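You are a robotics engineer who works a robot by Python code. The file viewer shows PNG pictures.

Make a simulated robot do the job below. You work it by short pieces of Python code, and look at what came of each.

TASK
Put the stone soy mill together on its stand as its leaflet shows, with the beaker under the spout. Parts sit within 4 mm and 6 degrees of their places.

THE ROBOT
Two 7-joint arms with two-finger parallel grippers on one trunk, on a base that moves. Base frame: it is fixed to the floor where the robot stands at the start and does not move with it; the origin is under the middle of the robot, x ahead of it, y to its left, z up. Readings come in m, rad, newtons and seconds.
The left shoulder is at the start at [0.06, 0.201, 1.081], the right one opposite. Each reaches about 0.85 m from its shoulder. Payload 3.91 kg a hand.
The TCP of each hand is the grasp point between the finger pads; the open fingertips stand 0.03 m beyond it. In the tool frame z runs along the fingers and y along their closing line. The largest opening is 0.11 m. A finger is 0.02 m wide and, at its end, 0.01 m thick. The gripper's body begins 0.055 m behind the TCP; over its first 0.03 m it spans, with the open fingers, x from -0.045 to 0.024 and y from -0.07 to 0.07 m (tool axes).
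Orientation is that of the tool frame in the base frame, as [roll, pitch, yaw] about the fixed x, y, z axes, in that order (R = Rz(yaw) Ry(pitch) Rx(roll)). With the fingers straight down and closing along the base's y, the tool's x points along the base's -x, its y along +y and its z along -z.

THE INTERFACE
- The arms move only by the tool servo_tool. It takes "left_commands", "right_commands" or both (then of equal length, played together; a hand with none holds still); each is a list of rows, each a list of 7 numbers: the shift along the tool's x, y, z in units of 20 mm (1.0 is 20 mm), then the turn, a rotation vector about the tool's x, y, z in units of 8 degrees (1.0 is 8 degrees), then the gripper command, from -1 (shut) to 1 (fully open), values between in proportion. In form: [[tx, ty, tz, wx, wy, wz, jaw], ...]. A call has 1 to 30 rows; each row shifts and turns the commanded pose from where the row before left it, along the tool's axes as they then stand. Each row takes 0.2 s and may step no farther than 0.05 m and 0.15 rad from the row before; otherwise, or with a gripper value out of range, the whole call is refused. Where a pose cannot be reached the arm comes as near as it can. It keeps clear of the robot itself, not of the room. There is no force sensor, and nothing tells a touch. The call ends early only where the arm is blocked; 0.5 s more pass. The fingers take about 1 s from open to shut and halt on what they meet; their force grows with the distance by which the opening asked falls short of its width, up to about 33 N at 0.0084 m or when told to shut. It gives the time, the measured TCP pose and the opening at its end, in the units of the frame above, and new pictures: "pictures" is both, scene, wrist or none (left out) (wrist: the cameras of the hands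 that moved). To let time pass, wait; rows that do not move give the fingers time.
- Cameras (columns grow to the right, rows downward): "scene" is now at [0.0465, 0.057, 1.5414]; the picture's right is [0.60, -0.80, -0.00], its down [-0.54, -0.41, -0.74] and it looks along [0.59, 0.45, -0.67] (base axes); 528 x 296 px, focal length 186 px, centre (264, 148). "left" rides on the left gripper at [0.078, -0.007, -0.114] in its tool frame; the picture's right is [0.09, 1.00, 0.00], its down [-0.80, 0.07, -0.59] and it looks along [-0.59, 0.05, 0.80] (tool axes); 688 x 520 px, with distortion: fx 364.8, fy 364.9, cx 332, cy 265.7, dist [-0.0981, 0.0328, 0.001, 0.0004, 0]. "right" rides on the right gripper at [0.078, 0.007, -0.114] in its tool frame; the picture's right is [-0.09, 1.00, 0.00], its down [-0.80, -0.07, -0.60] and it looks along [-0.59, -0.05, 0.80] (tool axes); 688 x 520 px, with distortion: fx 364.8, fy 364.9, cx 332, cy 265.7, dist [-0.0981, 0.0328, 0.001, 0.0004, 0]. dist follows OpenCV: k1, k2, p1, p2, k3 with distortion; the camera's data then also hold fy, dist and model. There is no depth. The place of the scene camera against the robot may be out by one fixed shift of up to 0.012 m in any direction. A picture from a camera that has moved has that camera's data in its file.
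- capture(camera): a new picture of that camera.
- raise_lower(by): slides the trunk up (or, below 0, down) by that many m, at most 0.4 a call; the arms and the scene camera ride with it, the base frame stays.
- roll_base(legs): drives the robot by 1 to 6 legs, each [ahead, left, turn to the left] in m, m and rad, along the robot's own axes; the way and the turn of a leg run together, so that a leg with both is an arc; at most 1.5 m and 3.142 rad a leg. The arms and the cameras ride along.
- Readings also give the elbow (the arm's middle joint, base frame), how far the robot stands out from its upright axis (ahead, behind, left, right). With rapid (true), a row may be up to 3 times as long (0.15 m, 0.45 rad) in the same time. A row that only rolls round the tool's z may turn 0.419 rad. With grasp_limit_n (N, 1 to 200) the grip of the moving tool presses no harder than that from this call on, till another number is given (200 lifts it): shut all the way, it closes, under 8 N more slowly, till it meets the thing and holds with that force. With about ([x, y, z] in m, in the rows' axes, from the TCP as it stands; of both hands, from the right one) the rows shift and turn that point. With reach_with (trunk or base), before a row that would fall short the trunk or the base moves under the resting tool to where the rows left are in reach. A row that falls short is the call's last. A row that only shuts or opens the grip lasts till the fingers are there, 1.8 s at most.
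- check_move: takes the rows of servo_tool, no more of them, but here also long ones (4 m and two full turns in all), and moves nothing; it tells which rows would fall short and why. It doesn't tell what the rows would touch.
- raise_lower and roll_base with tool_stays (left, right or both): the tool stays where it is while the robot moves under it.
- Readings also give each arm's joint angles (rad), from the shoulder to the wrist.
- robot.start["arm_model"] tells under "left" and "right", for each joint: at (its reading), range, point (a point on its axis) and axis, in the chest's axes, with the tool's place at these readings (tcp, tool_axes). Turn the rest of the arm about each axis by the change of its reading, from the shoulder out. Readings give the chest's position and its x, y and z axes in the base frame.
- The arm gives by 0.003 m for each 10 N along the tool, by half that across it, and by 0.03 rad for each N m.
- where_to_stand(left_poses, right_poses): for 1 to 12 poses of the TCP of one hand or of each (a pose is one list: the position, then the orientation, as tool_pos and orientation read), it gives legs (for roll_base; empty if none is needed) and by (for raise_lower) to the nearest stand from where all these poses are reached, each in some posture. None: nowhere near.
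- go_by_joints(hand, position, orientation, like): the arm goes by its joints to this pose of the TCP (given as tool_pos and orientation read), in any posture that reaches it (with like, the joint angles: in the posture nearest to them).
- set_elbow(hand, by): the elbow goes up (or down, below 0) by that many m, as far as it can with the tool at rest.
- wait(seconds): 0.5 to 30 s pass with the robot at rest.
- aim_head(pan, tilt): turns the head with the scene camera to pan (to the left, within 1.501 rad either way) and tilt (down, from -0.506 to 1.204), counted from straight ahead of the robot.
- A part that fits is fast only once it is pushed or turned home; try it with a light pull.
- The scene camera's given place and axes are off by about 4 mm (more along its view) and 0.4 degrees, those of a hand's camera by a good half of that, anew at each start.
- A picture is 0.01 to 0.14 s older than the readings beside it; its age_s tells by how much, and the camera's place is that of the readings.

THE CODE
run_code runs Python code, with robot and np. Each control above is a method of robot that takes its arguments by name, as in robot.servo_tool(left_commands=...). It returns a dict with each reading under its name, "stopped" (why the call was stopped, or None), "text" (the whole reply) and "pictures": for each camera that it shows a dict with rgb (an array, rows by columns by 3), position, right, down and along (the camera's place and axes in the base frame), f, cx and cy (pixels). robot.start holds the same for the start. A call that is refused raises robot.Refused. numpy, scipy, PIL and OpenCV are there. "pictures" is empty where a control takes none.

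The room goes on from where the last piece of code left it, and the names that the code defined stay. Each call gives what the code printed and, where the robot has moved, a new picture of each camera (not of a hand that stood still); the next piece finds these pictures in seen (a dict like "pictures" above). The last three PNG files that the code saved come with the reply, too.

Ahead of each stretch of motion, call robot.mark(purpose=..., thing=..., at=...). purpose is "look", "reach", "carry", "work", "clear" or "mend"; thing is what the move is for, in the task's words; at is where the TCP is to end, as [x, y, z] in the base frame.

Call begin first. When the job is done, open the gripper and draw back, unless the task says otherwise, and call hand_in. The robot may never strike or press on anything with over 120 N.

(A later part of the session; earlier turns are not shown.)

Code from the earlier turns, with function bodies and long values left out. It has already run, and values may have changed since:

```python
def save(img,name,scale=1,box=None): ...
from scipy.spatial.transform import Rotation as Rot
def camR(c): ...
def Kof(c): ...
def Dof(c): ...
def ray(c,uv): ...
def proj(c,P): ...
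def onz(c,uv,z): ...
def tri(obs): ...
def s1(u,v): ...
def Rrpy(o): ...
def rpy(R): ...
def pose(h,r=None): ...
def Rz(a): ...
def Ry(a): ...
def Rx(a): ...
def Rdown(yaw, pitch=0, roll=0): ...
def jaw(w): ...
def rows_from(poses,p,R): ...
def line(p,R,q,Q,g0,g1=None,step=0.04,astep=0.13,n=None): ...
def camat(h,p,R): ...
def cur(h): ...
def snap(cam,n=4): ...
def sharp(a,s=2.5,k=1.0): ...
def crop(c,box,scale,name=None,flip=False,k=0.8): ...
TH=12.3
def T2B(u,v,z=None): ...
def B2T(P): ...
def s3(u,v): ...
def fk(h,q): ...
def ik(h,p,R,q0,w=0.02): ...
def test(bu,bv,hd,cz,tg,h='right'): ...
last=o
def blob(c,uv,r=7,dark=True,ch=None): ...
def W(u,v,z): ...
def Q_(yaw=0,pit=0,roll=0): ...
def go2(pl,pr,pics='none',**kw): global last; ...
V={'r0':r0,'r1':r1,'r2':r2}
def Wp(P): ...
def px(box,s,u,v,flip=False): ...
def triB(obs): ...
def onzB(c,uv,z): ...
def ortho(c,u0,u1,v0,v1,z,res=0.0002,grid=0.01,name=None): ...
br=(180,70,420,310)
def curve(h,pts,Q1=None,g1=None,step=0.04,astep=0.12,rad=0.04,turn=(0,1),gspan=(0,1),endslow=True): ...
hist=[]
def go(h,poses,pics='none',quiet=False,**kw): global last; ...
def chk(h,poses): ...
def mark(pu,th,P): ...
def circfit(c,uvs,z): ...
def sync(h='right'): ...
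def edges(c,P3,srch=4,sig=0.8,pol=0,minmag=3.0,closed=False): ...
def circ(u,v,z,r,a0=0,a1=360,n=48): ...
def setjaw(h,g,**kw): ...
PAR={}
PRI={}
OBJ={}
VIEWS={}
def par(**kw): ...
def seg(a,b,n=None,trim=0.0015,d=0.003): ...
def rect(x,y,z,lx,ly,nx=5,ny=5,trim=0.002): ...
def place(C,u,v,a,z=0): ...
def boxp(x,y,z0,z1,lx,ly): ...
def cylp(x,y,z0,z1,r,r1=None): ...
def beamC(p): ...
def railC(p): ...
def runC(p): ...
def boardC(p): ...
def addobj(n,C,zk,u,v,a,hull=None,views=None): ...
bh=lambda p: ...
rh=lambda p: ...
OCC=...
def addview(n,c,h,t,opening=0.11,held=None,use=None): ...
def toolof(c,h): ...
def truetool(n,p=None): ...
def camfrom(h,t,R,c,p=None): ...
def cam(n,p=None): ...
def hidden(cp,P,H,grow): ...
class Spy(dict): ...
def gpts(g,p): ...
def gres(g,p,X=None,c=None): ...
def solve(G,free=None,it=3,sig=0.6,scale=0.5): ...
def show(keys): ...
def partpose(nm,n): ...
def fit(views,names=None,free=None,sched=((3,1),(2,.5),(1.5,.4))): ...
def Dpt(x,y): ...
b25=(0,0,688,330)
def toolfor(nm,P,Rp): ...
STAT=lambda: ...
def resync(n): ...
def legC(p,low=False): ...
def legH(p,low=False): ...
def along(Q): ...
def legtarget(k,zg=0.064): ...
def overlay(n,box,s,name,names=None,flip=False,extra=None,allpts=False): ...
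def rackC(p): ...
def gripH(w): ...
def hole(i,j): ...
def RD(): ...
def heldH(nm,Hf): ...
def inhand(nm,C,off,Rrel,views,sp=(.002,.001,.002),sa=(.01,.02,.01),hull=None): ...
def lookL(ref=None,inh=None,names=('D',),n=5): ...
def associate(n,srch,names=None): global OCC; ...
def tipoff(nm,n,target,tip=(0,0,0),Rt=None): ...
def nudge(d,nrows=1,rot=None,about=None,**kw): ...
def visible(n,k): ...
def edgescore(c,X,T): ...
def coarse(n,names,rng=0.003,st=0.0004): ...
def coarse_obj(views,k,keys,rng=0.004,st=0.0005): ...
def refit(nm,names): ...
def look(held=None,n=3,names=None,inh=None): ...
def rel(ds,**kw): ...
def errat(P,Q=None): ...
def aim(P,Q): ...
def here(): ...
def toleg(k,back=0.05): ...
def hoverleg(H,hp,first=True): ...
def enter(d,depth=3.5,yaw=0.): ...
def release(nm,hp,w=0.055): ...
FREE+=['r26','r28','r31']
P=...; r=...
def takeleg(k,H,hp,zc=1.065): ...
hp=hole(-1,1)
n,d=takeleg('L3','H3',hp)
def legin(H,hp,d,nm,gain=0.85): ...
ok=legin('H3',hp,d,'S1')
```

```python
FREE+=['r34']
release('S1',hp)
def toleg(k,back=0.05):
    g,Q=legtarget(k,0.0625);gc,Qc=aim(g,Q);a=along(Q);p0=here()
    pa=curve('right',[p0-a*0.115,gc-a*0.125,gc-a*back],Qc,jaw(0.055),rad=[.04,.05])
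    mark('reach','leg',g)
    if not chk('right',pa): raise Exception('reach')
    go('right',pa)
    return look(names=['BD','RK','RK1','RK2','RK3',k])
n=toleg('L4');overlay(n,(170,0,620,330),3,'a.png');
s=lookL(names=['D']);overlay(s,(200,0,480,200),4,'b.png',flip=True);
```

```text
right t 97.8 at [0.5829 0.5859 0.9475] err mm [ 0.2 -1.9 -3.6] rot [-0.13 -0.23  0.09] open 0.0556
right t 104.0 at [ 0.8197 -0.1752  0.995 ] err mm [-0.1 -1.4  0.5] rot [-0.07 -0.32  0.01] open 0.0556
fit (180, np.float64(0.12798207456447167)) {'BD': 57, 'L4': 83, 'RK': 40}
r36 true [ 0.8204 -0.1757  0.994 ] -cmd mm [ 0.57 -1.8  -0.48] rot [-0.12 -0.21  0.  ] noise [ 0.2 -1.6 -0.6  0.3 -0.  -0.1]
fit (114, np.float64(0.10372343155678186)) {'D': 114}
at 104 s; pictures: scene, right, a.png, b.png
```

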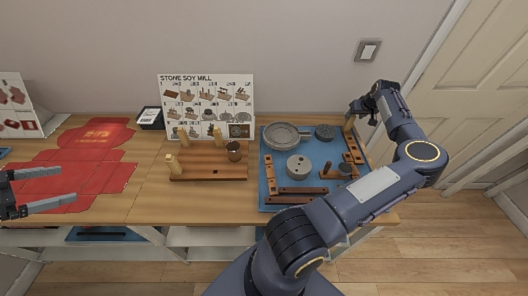

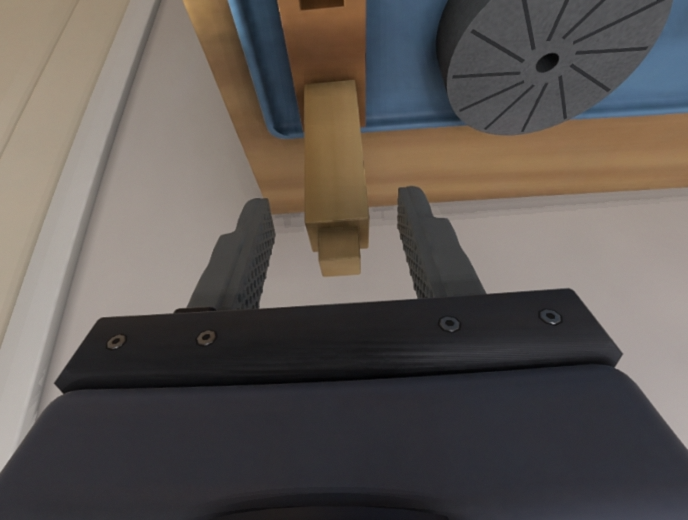

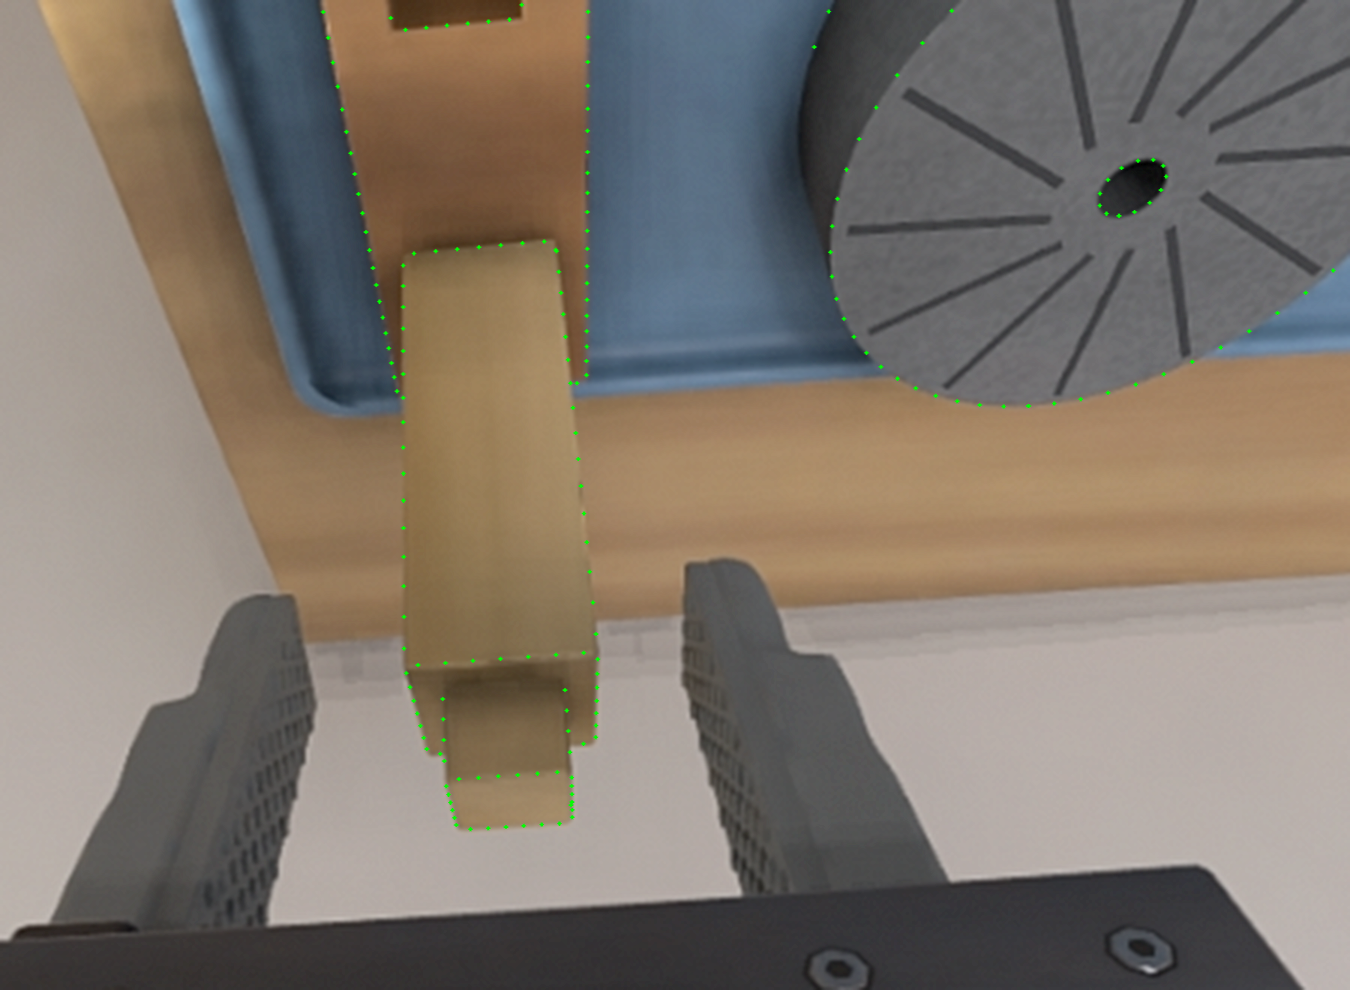

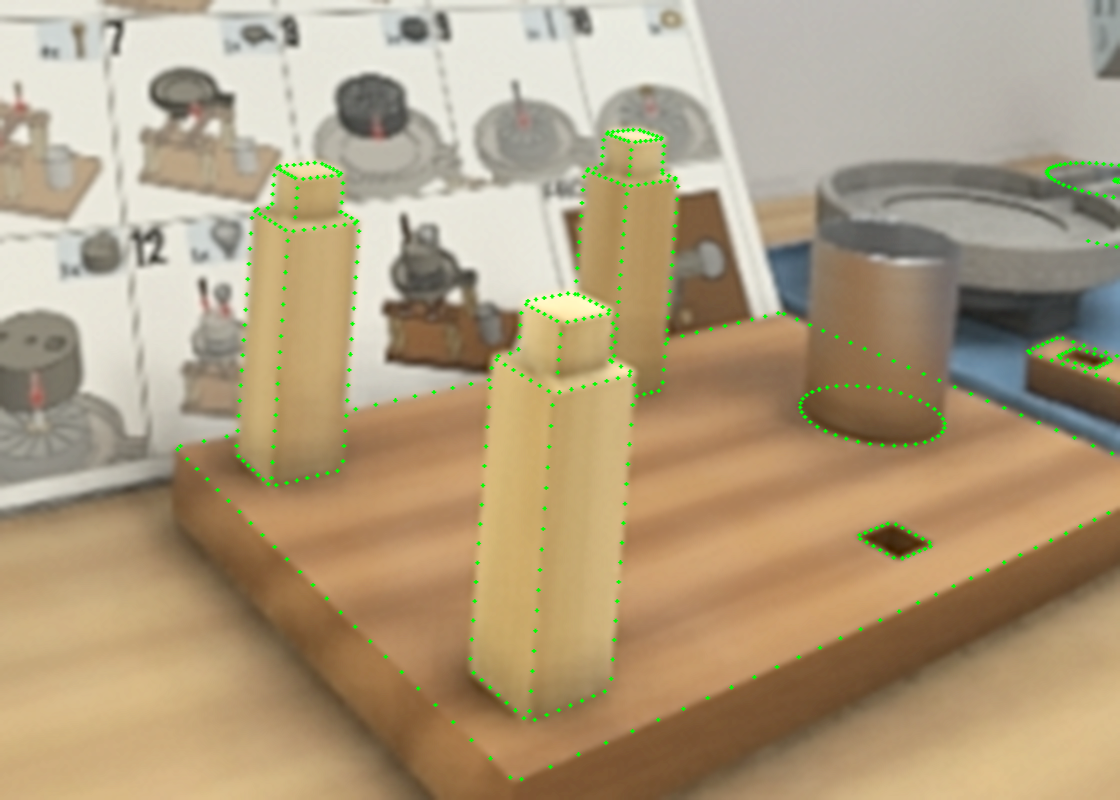

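```python
FREE+=['r36']
hp=hole(-1,-1)
n,d=takeleg('L4','H4',hp)
```

```text
right t 105.9 at [ 0.8429 -0.1733  0.9488] err mm [-0.2 -0.1 -1.4] rot [-0.03 -0.11  0.06] open 0.0276
fit (88, np.float64(0.1291260326787277)) {'BD': 50, 'RK': 38}
r37 true [ 0.8437 -0.1738  0.9498] -cmd mm [ 0.6  -0.62 -0.45] rot [-0.16 -0.19  0.12] noise [-0.  -0.7 -0.9 -1.6  0.5 -0.2]
[0.0298 0.0005 0.0551]
right t 111.4 at [0.5859 0.4378 0.9714] err mm [ 1.8  0.7 -2.5] rot [ 0.09 -0.02 -0.02] open 0.0272
fit (65, np.float64(0.12784496786173105)) {'D': 65}
r38 true [0.5853 0.4375 0.9719] -cmd mm [ 1.17  0.44 -2.03] rot [ 0.01 -0.09 -0.14] noise [-0.1 -0.6 -0.2 -1.1  1.3 -1. ]
fit (53, np.float64(0.1355383504598615)) {'H4': 53}
fit (103, np.float64(0.09618207677221177)) {'D': 103}
fit (281, np.float64(0.13101406784678973)) {'D': 168, 'H4': 113}
H4p0=30.15±0.09  H4r0=0.42±2.03  H4p1=0.48±0.07  H4r1=-4.41±4.49  H4p2=54.64±0.32  H4r2=0.06±3.37
tip off mm [-0.46  0.36  5.39] rot deg [ 0.19 -0.07 -0.08]
at 111 s; pictures: scene, right, b.png
```

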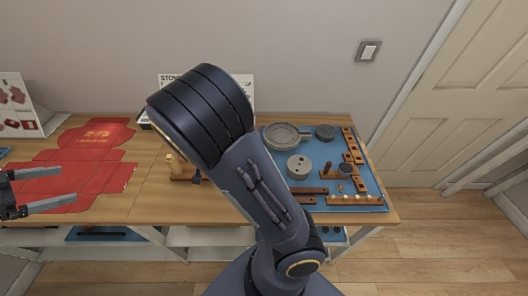

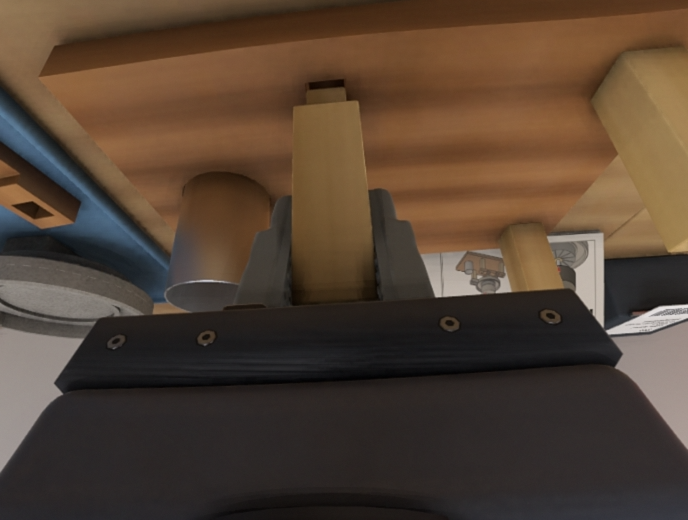

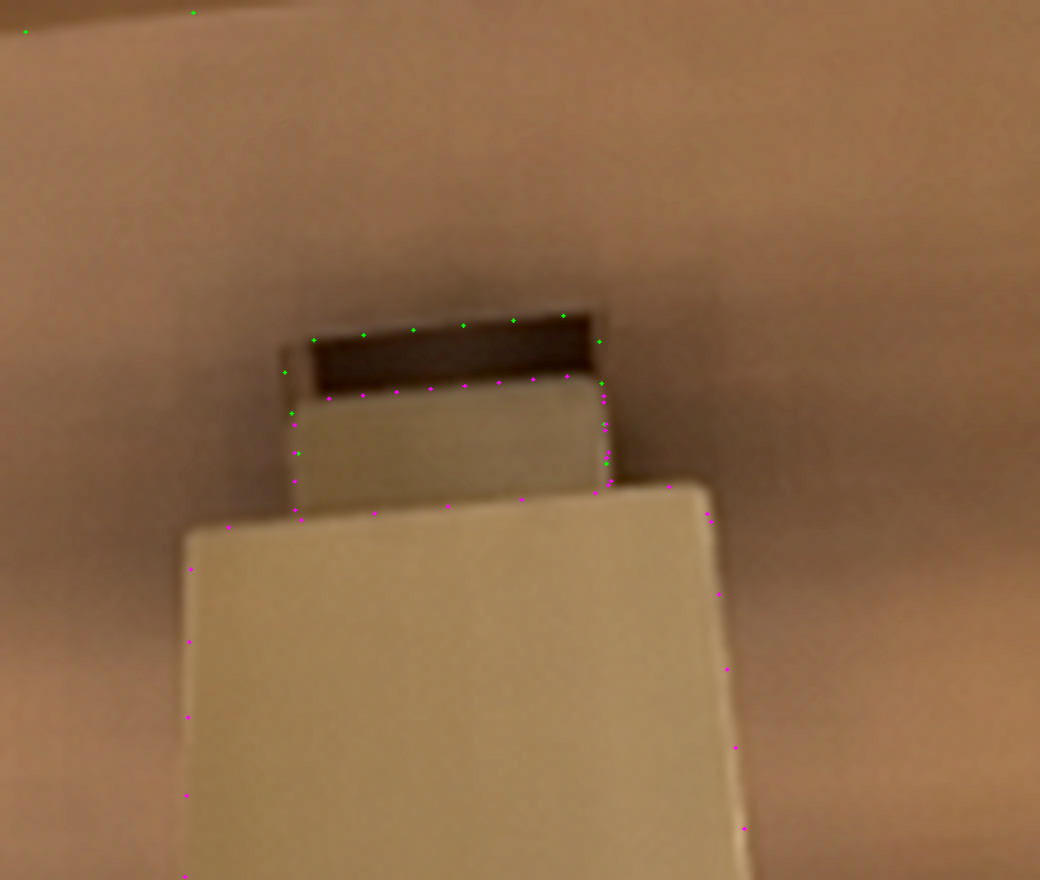

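```python
ok=legin('H4',hp,d,'S2',gain=0.6);print(ok)
def ontoolx(n,uvs,x):
    c=cam(n);t,R=truetool(n);d=ray(c,np.array(uvs,float))@R;o=R.T@(c['position']-t);return o+d*((x-o[0])/d[:,0])[:,None]
bb=(170,0,520,330)
for x in (.01,):
    print(ontoolx('r25',[px(bb,4,*q) for q in [(915,755),(965,745),(1005,765),(1050,868),(1112,877),(1145,950),(1265,1178),(1075,1192)]],x)*1000)
    print(ontoolx('r25',[px(bb,4,*q) for q in [(390,795),(340,795),(300,820),(268,922),(205,942),(175,1010),(72,1230),(270,1235)]],x)*1000)
print(VIEWS['r25']['open'])
crop(V['r25'],(370,170,510,310),9,'a.png')
rimF=[px(br,6,*q) for q in [(467,320),(520,190),(670,120),(800,150),(888,330),(830,480),(690,542),(540,490)]]
for z in(.92,.925,.93): print(z,circfit(cam('r3'),rimF,z), circfit(cam('r4'),[px(b25,2.5,*q) for q in [(457,0),(510,85),(620,128),(700,100),(757,10)]],z))
```

```text
right t 112.8 at [0.585  0.4374 0.9626] err mm [ 0.6  0.5 -2.4] rot [ 0.09 -0.14 -0.14] open 0.0272
fit (62, np.float64(0.14017341443927567)) {'D': 62}
r39 true [0.5852 0.4372 0.9629] -cmd mm [ 0.79  0.31 -2.11] rot [ 0.07 -0.28 -0.09] noise [-0.6 -0.5  1.2 -0.6  0.9  0.3]
tip off mm [-0.32  0.06 -3.57] rot deg [ 0.25 -0.26 -0.03]
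right t 113.7 at [0.5852 0.4376 0.951 ] err mm [0.7 0.7 1.6] rot [ 0.04 -0.42  0.12] open 0.0272
fit (57, np.float64(0.11273271907640617)) {'D': 57}
r40 true [0.585  0.4374 0.9511] -cmd mm [0.36 0.52 1.76] rot [-0.04 -0.46 -0.1 ] noise [-0.4 -0.4 -0.1 -0.5  1.  -0.9]
tip off mm [-0.46  0.04  0.67] rot deg [ 0.13 -0.44 -0.03]
True
[[ 10.      28.699   26.4249]
 [ 10.      34.2721  28.0101]
 [ 10.      37.4622  22.5224]
 [ 10.      37.2891   0.6772]
 [ 10.      42.3763  -1.6846]
 [ 10.      42.0211 -13.9425]
 [ 10.      42.438  -42.7797]
 [ 10.      29.4852 -42.8657]]
[[ 10.     -27.6555  26.7878]
 [ 10.     -33.3812  27.8816]
 [ 10.     -36.7845  22.5932]
 [ 10.     -35.6205   1.5056]
 [ 10.     -41.0854  -1.2546]
 [ 10.     -40.931  -12.4511]
 [ 10.     -41.1408 -40.3259]
 [ 10.     -25.9872 -42.0699]]
0.0554
0.92 (array([ 0.5803, -0.0808,  0.0291]), np.float64(0.0012186065641137528)) (array([ 0.5784, -0.0818,  0.029 ]), np.float64(0.0003106897743209054))
0.925 (array([ 0.5789, -0.0801,  0.0286]), np.float64(0.0011987301451341706)) (array([ 0.5787, -0.0809,  0.0283]), np.float64(0.0003029652209774261))
0.93 (array([ 0.5776, -0.0794,  0.0282]), np.float64(0.001178853726188367)) (array([ 0.5791, -0.0799,  0.0275]), np.float64(0.0002952406676346789))
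at 114 s; pictures: scene, right, b.png, a.png
```

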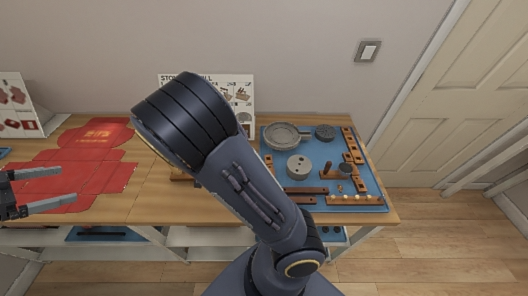

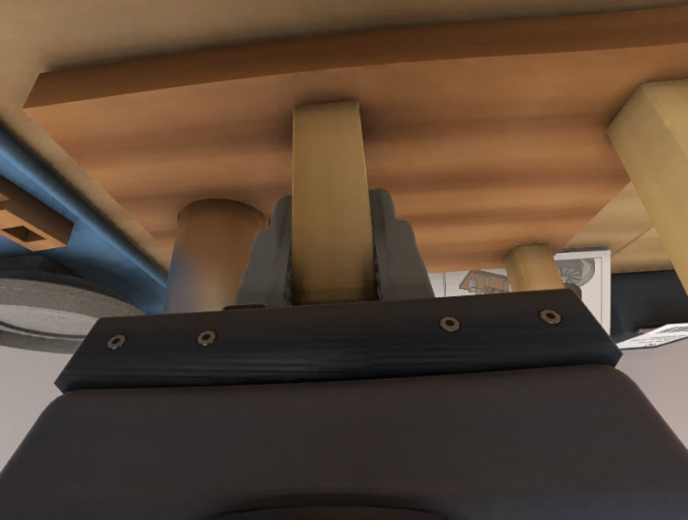

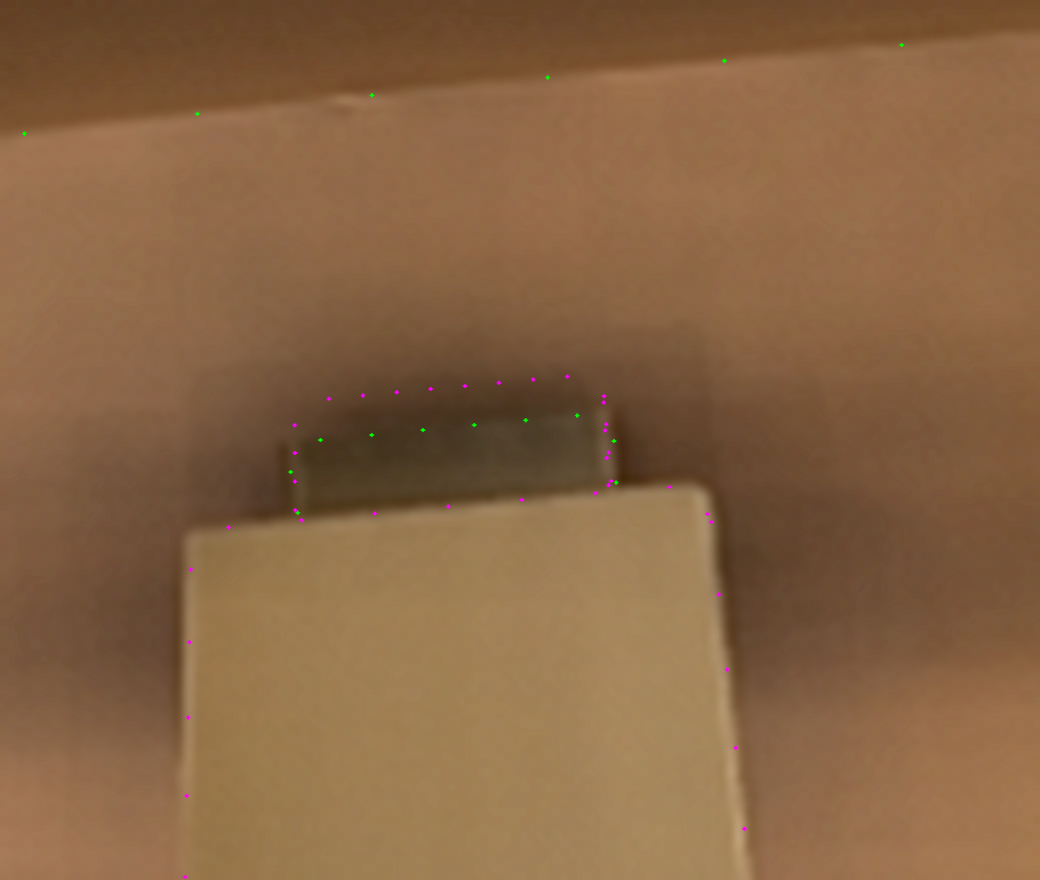

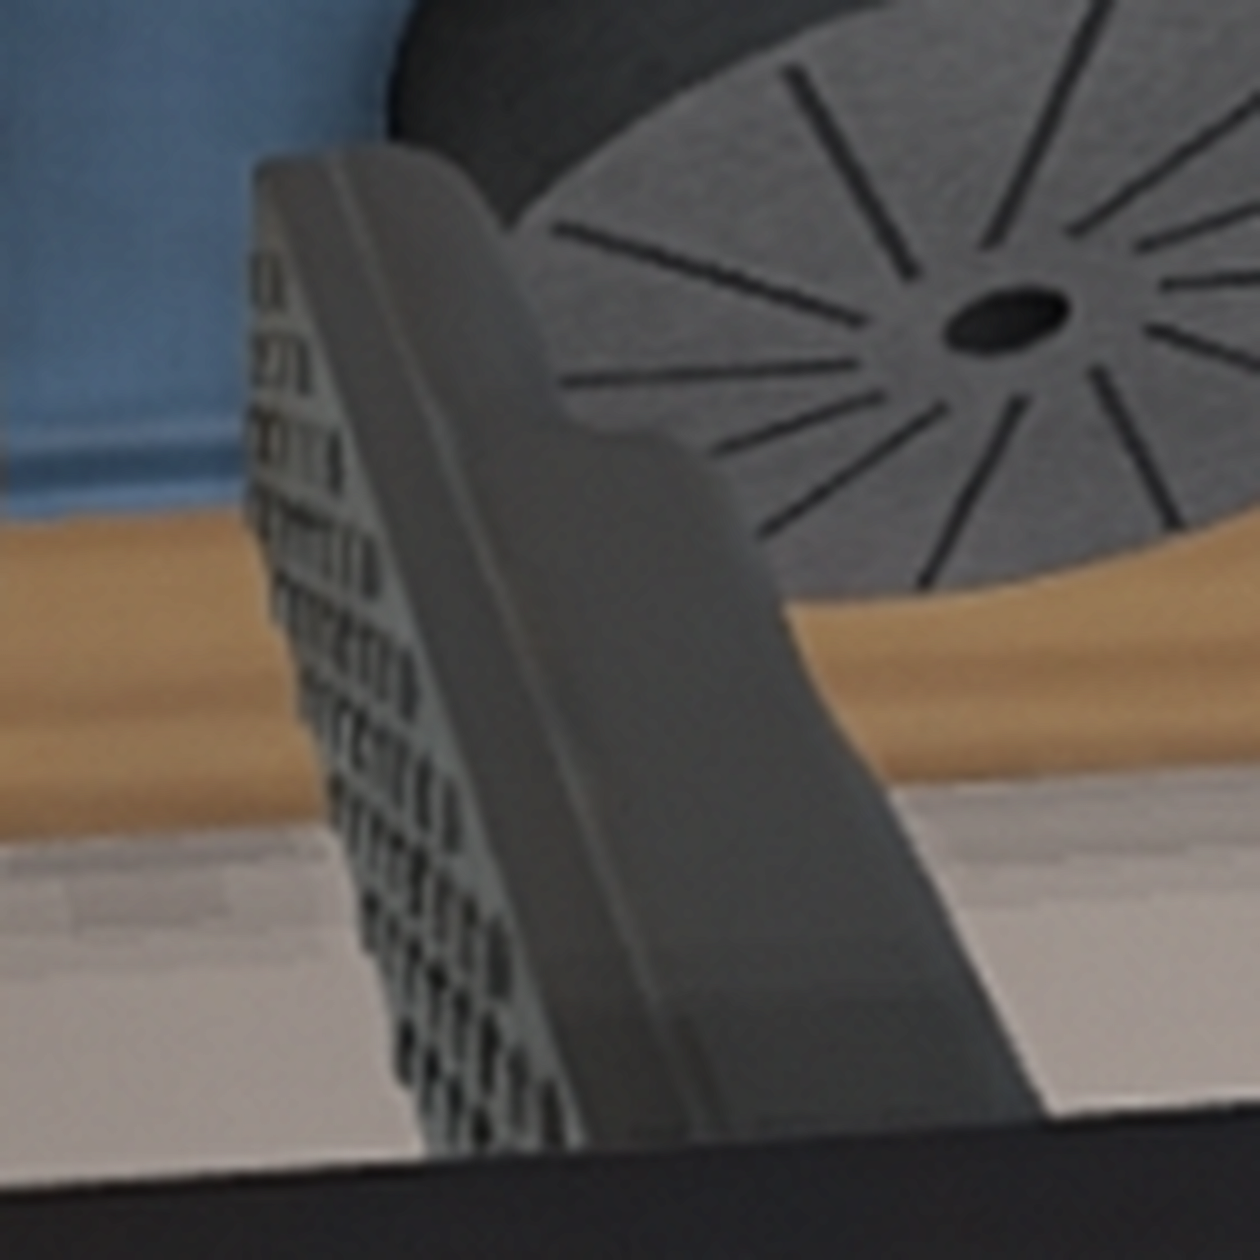

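```python
FREE+=['r39']
release('S2',hp)
def gripH(w):
    H=[boxp(-0.0105,0.0005,-.11,-.0565,.066,.142)]
    for s in(-1,1): H+=[boxp(0,.0005+s*(w/2+.005),.0,.03,.020,.01),boxp(0,.0005+s*(w/2+.0075),-.056,.001,.020,.015)]
    return H
OCC[0]=(cylp(.579,-.0806,.886,.926,.014,.028),[0,1e9])
par(bH=(.019,.002))
def beamC2(p): return beamC(p)+rect(0,0,-p['bH'],p['bL'],p['bW'],30,7)
def beamH(p):
    e=p['nc']+p['nw']/2;i=p['nc']-p['nw']/2;L=p['bL']
    return [boxp(0,0,-p['bH'],-p['nd'],L,p['bW']),boxp(0,0,-p['bH'],0,2*i,p['bW'])]+[boxp(s*(e+L/2)/2,0,-p['bH'],0,L/2-e,p['bW']) for s in(-1,1)]
for k in('BL','BR'):
    OBJ[k]['f']=lambda p,k=k:place(beamC2(p),p[k+'u'],p[k+'v'],p[k+'a'],p['bz']);OBJ[k]['hull']=lambda p,k=k:place(beamH(p),p[k+'u'],p[k+'v'],p[k+'a'],p['bz'])
fit(['r3','r4','r5','r6','r8','r9','r10','l1'],['BL','BR'],lambda k:k=='bH',((2.5,1),(1.5,.4)));show(['bH','bz'])
def grasppose(k,x=0.,z=0.902,dyaw=0,pit=0):
    a=np.degrees(PAR[k+'a']);Q=Q_(a+dyaw,pit);P=np.array([PAR[k+'u'],PAR[k+'v'],z])+Rz(a)@[x,0,0]
    return P-B2T(Q@[0,.0005,0]),Q
g,Q=grasppose('BL');gc,Qc=aim(g,Q);a=along(cur('right')[1]);p0=here()
pa=curve('right',[p0-a*0.105,[gc[0]-.01,gc[1],1.04],gc+[0,0,.045]],Qc,jaw(0.046),rad=[.04,.05],turn=(.3,.85),gspan=(.3,.8))
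mark('reach','notched beam',g)
if chk('right',pa): go('right',pa)
n=look(names=['BL','UN','D','RB']);overlay(n,(0,0,688,330),2.5,'a.png');
s=lookL(names=['D']);overlay(s,(200,0,480,200),4,'b.png',flip=True);
```

```text
right t 114.7 at [0.5832 0.4372 0.949 ] err mm [-1.4  0.3 -1.4] rot [-0.11 -0.43 -0.07] open 0.0557
fit (1072, np.float64(0.10487657754930443)) {'BL': 607, 'BR': 465}
bH=19.39±0.06  bz=886.02±0.67
right t 117.6 at [0.5799 0.2109 0.945 ] err mm [-0.9 -0.7 -3.6] rot [ 0.1  -0.19  0.03] open 0.0465
fit (258, np.float64(0.1677437442295029)) {'BL': 118, 'D': 20, 'RB': 29, 'UN': 91}
r41 true [0.5803 0.2111 0.9451] -cmd mm [-0.49 -0.52 -3.55] rot [ 0.06 -0.11 -0.01] noise [ 0.1  1.   0.1  0.9 -0.8  1.1]
fit (88, np.float64(0.06832976356564918)) {'D': 88}
at 118 s; pictures: scene, right, a.png, b.png
```

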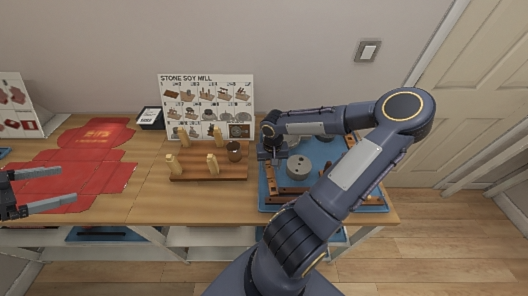

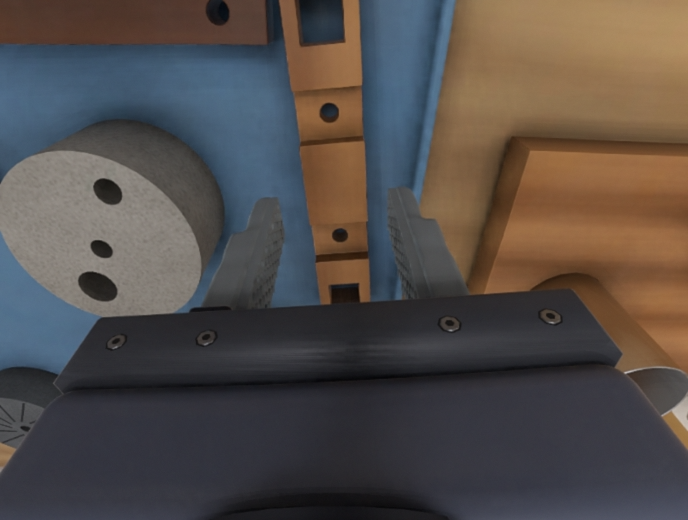

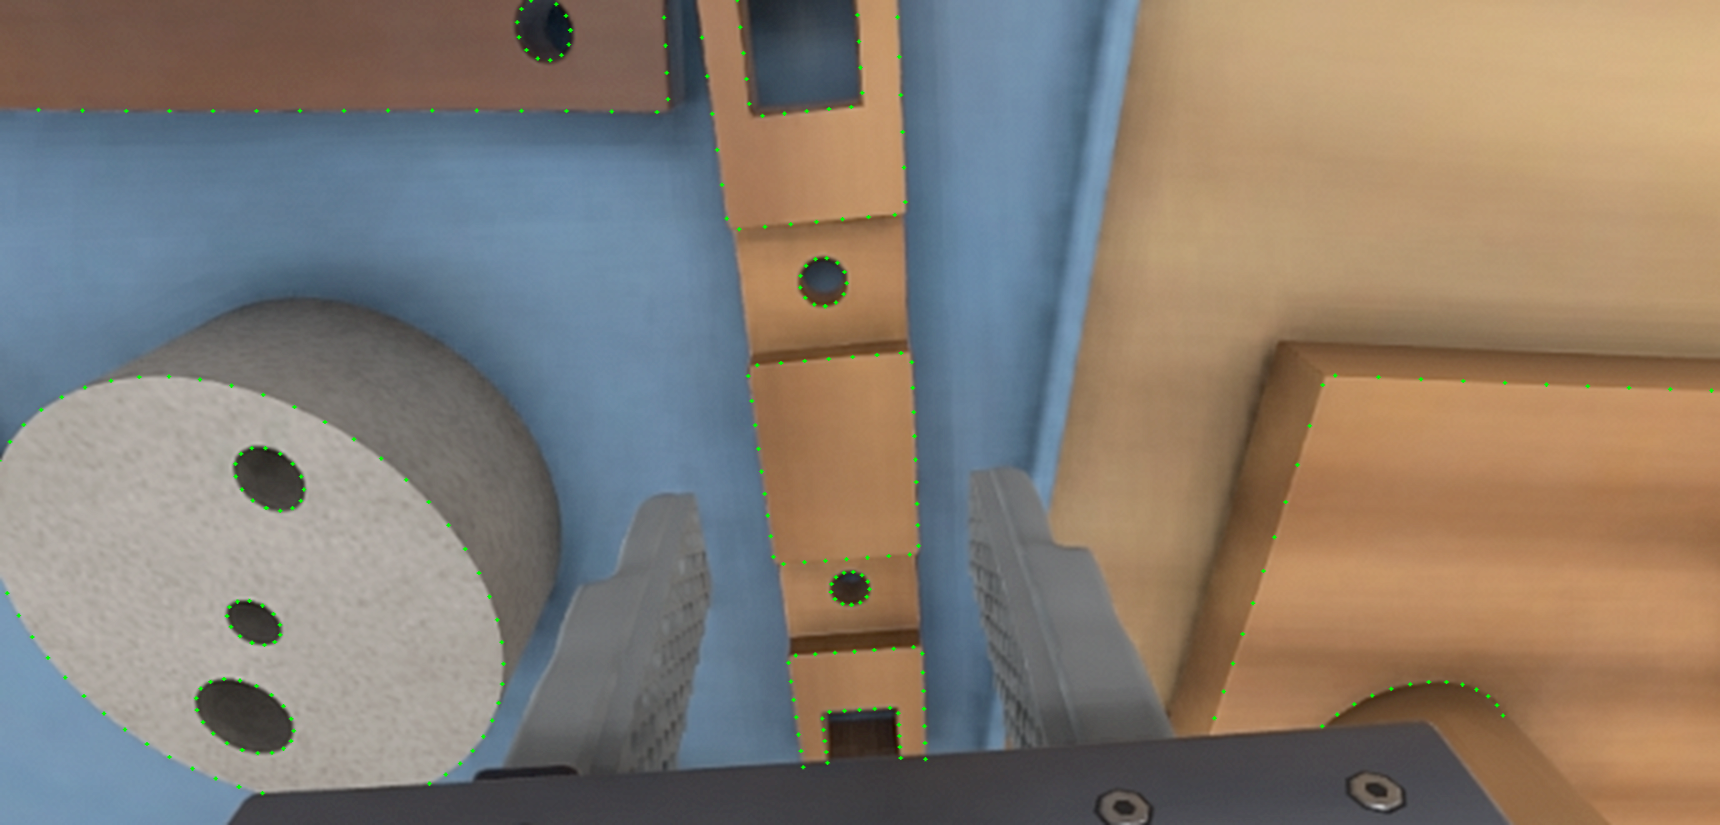

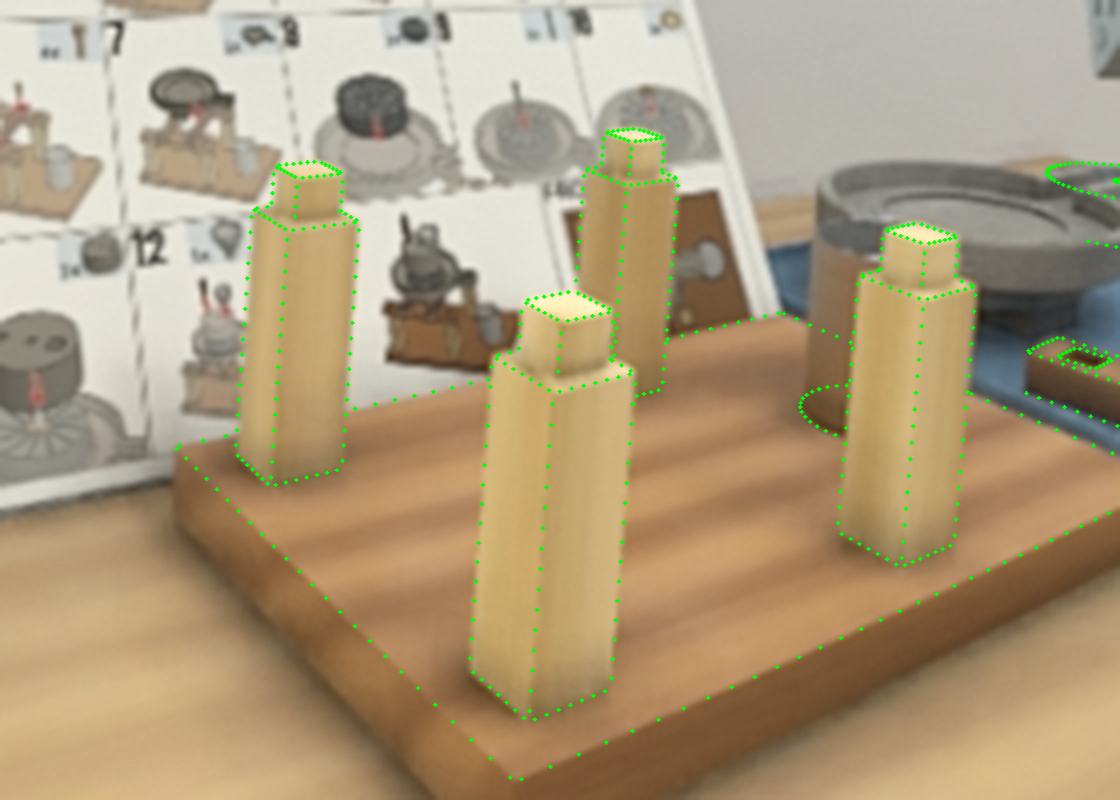

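```python
FREE+=['r41']
g,Q=grasppose('BL',-0.008,0.9015);gc,Qc=aim(g,Q)
pa=curve('right',[gc],Qc,step=0.02);go('right',pa+[(pa[-1][0],Qc,-1)])
OBJ['BL']['t'][1]=last['clock']-0.5
HB=lambda off,Rr:[H@Rr.T+off for H in beamH(PAR)]
n=look(names=['UN','D','RB']);FREE.append(n)
def tohand(H,k,n,zk,C,hull,sp=(.001,.0005,.0005),sa=(.004,.005,.004),yc=.0005,sym=1):
    t,R=truetool(n);off=R.T@(Wp([PAR[k+'u'],PAR[k+'v'],PAR[zk]])-t);Rr=R.T@Rz(TH+np.degrees(PAR[k+'a']));print('before closing',off,Rr.round(3).tolist())
    sg=np.sign(Rr[1,1]);Rr=Rot.align_vectors([[0,sg,0],Rr[:,2]],[[0,1,0],[0,0,1]],weights=[1e3,1])[0].as_matrix();off[1]=yc
    inhand(H,C,off,Rr,[n],hull=hull,sp=sp,sa=sa)
    fit([n],[H],lambda x:x.startswith(H),((3,1),(1.5,.4),(1.5,.4)));show([x for x in PAR if x.startswith(H)])
tohand('G1','BL',n,'bz',beamC2,beamH);nG=n
overlay(n,(0,0,688,330),2.5,'a.png');
```

```text
right t 120.5 at [0.5733 0.2112 0.9019] err mm [-0.5  0.  -2.8] rot [-0.34 -0.23 -0.07] open 0.0308
fit (64, np.float64(0.14344013992592347)) {'D': 11, 'RB': 21, 'UN': 32}
r42 true [0.574  0.2116 0.9023] -cmd mm [ 0.17  0.42 -2.39] rot [-0.23 -0.17  0.03] noise [-0.5  0.1 -0.  -0.4 -0.1  0.5]
before closing [-0.0074 -0.0002  0.0163] [[-1.0, -0.001, -0.0], [-0.001, 1.0, -0.005], [0.0, -0.005, -1.0]]
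fit (82, np.float64(0.22473372509496953)) {'G1': 82}
G1p0=-6.30±0.06  G1r0=0.62±3.80  G1p1=0.35±0.07  G1r1=0.63±2.48  G1p2=16.12±0.15  G1r2=0.67±1.10
at 121 s; pictures: scene, right, a.png
```

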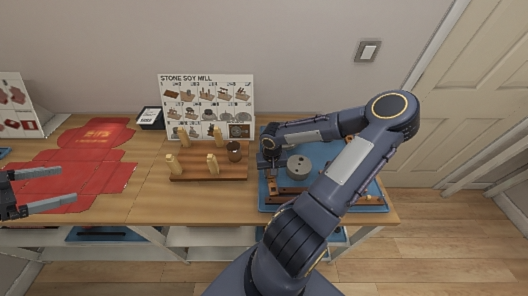

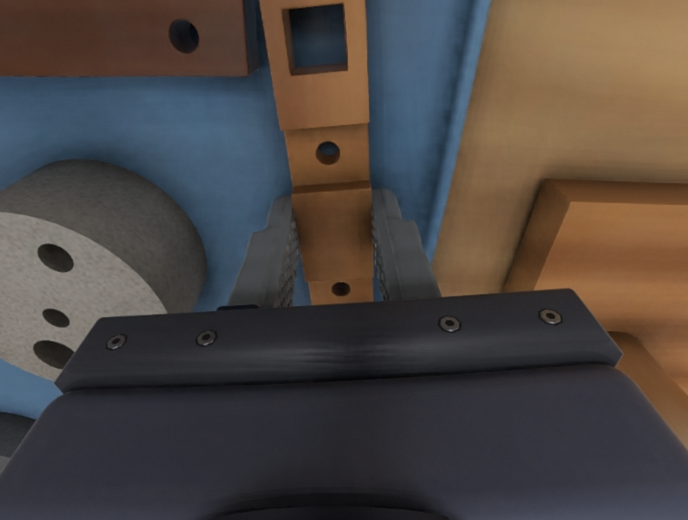

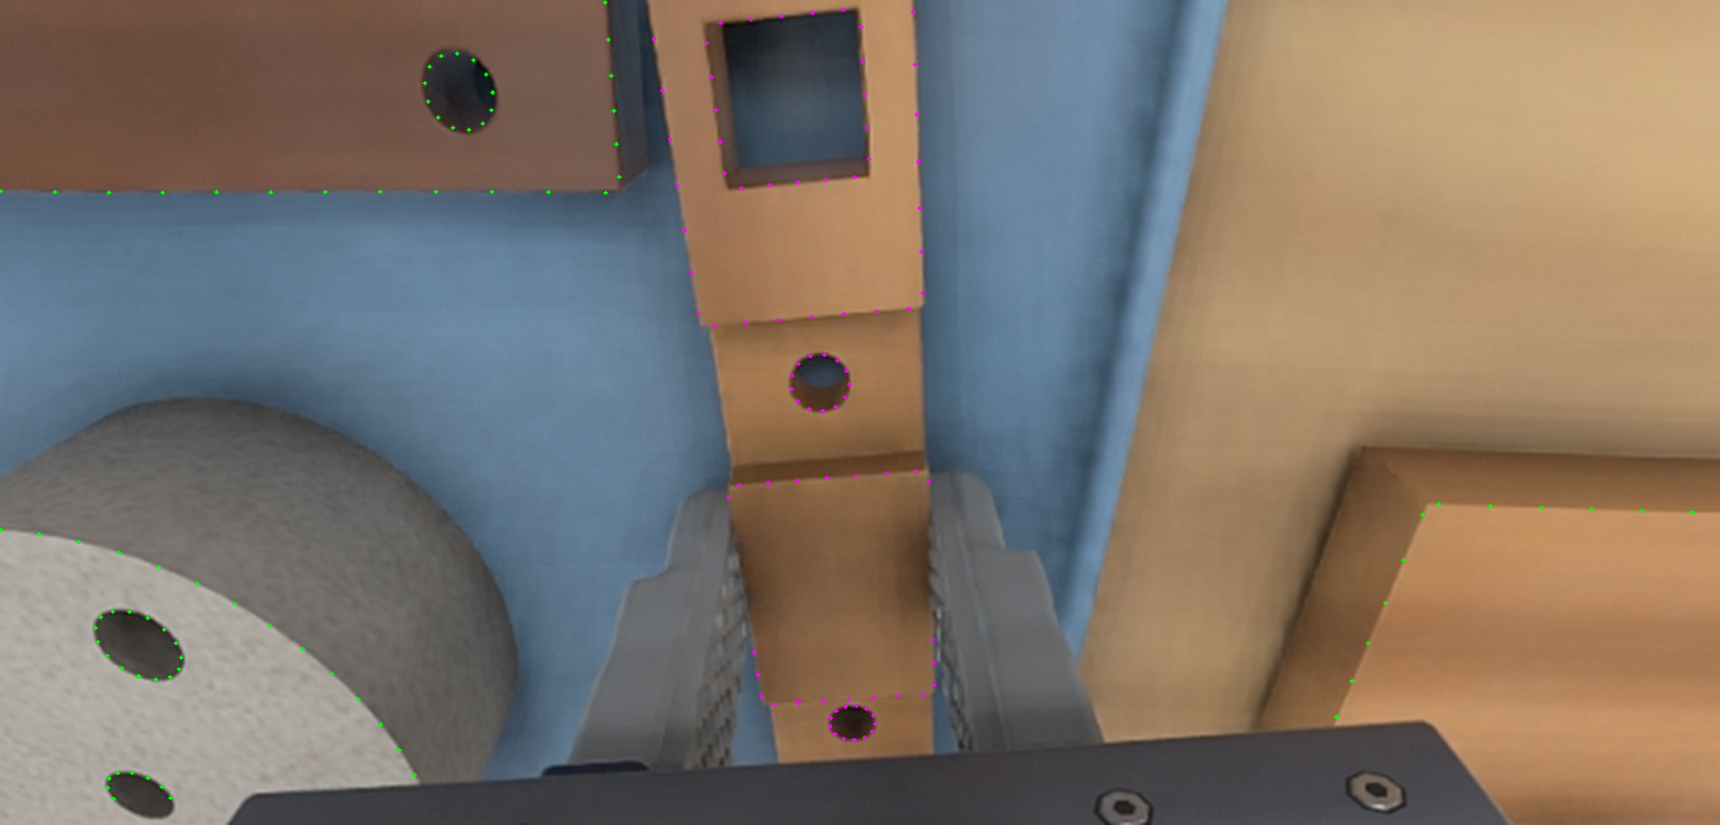

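```python
PAR['bH']=.02;PRI['bH']=(.02,.0002)
ZS=0.978 # shoulder height of the standing legs
def beamtarget(i): return Dpt(i*.075,0)*[1,1,0]+[0,0,ZS+.02],Rz(np.degrees(PAR['Da'])+90)
def carrybeam(H,i,zc=1.062):
    bp,bR=beamtarget(i);t,R=aim(*toolfor(H,bp+[0,0,.016+.006],bR));p0=here()
    pa=curve('right',[[p0[0],p0[1],zc],[t[0],t[1],zc+.005],t],R,rad=[.05,.03],turn=(.22,.92),astep=.13)
    mark('carry','notched beam',t-[0,0,.022])
    if not chk('right',pa): raise Exception('reach')
    go('right',pa);print(last['right_joint angles'])
    n=look(heldH(H,beamH(PAR)),names=['D','S1','S2','S3','S4'],inh=H);FREE.append(n);return n
n=carrybeam('G1',1)
overlay(n,(0,0,688,330),2.5,'a.png');
s=lookL(n,'G1',['D','S1','S2']);overlay(s,(260,40,480,220),6,'b.png',flip=True);
```

```text
CHECK right hand would fall short: row 13, 14, 15, 16 (row 13: joint 1 at its end (1 is at the shoulder); short by 0.012 m and 0.052 rad; another posture of the arm reaches the last pose; with reach_with the robot looks for a place from which the rows are in reach)
Traceback (most recent call last):
  File "code61", line 12, in <module>
    n=carrybeam('G1',1)
  File "code61", line 9, in carrybeam
    if not chk('right',pa): raise Exception('reach')
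                            ^^^^^^^^^^^^^^^^^^^^^^^^
Exception: reach
at 121 s; pictures: scene
```

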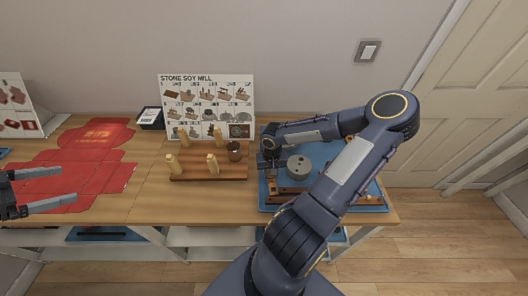

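```python
print(last['text'])
for h_ in hist[-40::4]: print(h_[1],h_[-1])
```

```text
clock: 120.5
left_tool_pos: [0.212, 0.8132, 1.1295]
left_orientation: [3.139, 0.974, 2.656]
left_opening: 0.1099
left_joint angles: [0.286, 0.681, 0.48, 1.239, 0.347, 1.22, -1.581]
left_elbow: [-0.1532, 0.6712, 1.3078]
right_tool_pos: [0.5151, 0.3285, 0.9019]
right_orientation: [-3.135, 0.001, -2.811]
right_opening: 0.0308
right_joint angles: [-1.435, -0.639, -1.813, 2.168, -1.194, 1.033, 1.038]
right_elbow: [0.4603, 0.0658, 1.269]
right joints allow a turn about the tool's z of: [2.269, -4.189]
trunk travel left (down, up): [-0.525, 0.065]
robot x, y, heading: [0.0206, 0.2677, 1.063]
stands out: [0.635, 0.287, 0.422, 0.558]
chest position: [0.0237, 0.2727, 1.082]
chest axes: [[0.4836, 0.8753, -0.0016], [-0.8753, 0.4836, 0.0006], [0.0013, 0.0011, 1.0]]
head pan, tilt: [-0.85, 0.85]
[0.6643 0.3641 0.9358] [-2.101, -0.805, -2.033, 1.655, -1.126, 1.295, 1.223]
[ 0.6573 -0.1736  0.9494] [-0.56, -1.189, -1.295, 1.607, -1.365, 1.051, -0.051]
[0.7268 0.5889 0.9707] [-0.316, 0.981, -0.543, 1.117, -0.374, 0.808, 1.065]
[0.7267 0.5896 0.9599] [-0.307, 0.998, -0.541, 1.117, -0.37, 0.792, 1.068]
[0.7267 0.5896 0.9522] [-0.304, 1.011, -0.543, 1.115, -0.367, 0.784, 1.07]
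[0.733  0.4398 0.9728] [-2.241, -1.012, -1.845, 1.59, -1.784, 1.443, 1.45]
[0.7342 0.4407 0.9503] [-2.246, -1.047, -1.88, 1.592, -1.82, 1.426, 1.489]
[0.5809 0.5868 0.973 ] [-0.681, 0.88, -0.635, 1.532, -0.435, 0.724, 1.356]
[ 0.8198 -0.1739  0.9945] [-1.107, -0.981, -1.588, 0.96, -1.152, 1.098, -0.202]
[0.5846 0.4368 0.9494] [-0.819, 0.721, -0.967, 2.032, -0.435, 0.339, 1.253]
at 121 s; pictures: none, as the robot has not moved
```

```python
bp,bR=beamtarget(1);t,R=aim(*toolfor('G1',bp+[0,0,.016+.006],bR));p0=here()
def ck(pa):
    r=robot.check_move(right_commands=rows_from(pa,*cur('right')))['text'];return r[:170]
for name,pts,kw in [
 ('a',[[p0[0],p0[1],1.062],[t[0],t[1],1.067],t],dict(rad=[.05,.03],turn=(.22,.92),astep=.09,step=.03)),
 ('b',[[p0[0],p0[1],1.09],[t[0],t[1],1.075],t],dict(rad=[.06,.04],turn=(.22,.92),astep=.13)),
 ('c',[[p0[0],p0[1],1.062],[.62,.45,1.07],[t[0],t[1],1.067],t],dict(rad=[.05,.05,.03],turn=(.22,.92),astep=.13)),
 ('d',[[p0[0],p0[1],1.062],[.72,.3,1.07],[t[0],t[1],1.067],t],dict(rad=[.05,.08,.03],turn=(.22,.92),astep=.13)),
 ('e',[[p0[0],p0[1],1.13],[t[0],t[1],1.075],t],dict(rad=[.08,.04],turn=(.22,.92),astep=.13))]:
    pa=curve('right',pts,R,**kw);print(name,len(pa),ck(pa))
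```

```text
a 23 every row is in reach
b 17 right hand would fall short: row 13, 14, 15, 16 (row 13: joint 1 at its end (1 is at the shoulder); short by 0.017 m and 0.07 rad; another posture of the arm reaches the 
c 17 right hand would fall short: row 12, 13, 14, 15, 16 (row 12: joint 1 at its end (1 is at the shoulder); short by 0.012 m and 0.052 rad; another posture of the arm reaches
d 17 right hand would fall short: row 13, 14, 15, 16 (row 13: joint 1 at its end (1 is at the shoulder); short by 0.012 m and 0.052 rad; another posture of the arm reaches the
e 17 right hand would fall short: row 13, 14, 15, 16 (row 13: joint 1 at its end (1 is at the shoulder); short by 0.017 m and 0.07 rad; another posture of the arm reaches the
at 121 s; pictures: scene
```

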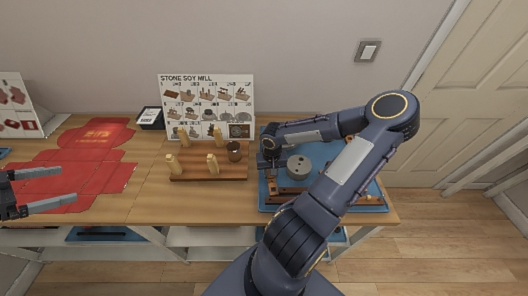

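```python
def carrybeam(H,i,zc=1.062):
    bp,bR=beamtarget(i);t,R=aim(*toolfor(H,bp+[0,0,.016+.006],bR));p0=here()
    pa=curve('right',[[p0[0],p0[1],zc],[t[0],t[1],zc+.005],t],R,rad=[.05,.03],turn=(.22,.92),astep=.09,step=.03)
    mark('carry','notched beam',t-[0,0,.022])
    if not chk('right',pa): raise Exception('reach')
    go('right',pa);print(last['right_joint angles'])
    n=look(heldH(H,beamH(PAR)),names=['D','S1','S2','S3','S4'],inh=H);FREE.append(n);return n
n=carrybeam('G1',1)
overlay(n,(0,0,688,330),2.5,'a.png');
s=lookL(n,'G1',['D','S1','S2']);overlay(s,(260,40,480,220),6,'b.png',flip=True);
```

```text
right t 126.5 at [0.7315 0.5104 1.0364] err mm [-1.   1.3 -1.7] rot [ 0.01 -0.31  0.13] open 0.0308
[-0.143, 0.888, -0.632, 0.855, 0.143, 1.403, -1.03]
fit (105, np.float64(0.3236126007275566)) {'D': 14, 'S1': 64, 'S2': 27}
r43 true [0.7337 0.5105 1.0373] -cmd mm [ 1.16  1.36 -0.88] rot [-0.08 -0.42  0.22] noise [ 0.4 -0.5  0.  -1.1  2.3  1.2]
fit (286, np.float64(0.16581187778278977)) {'D': 87, 'S1': 104, 'S2': 95}
at 126 s; pictures: scene, right, a.png, b.png
```

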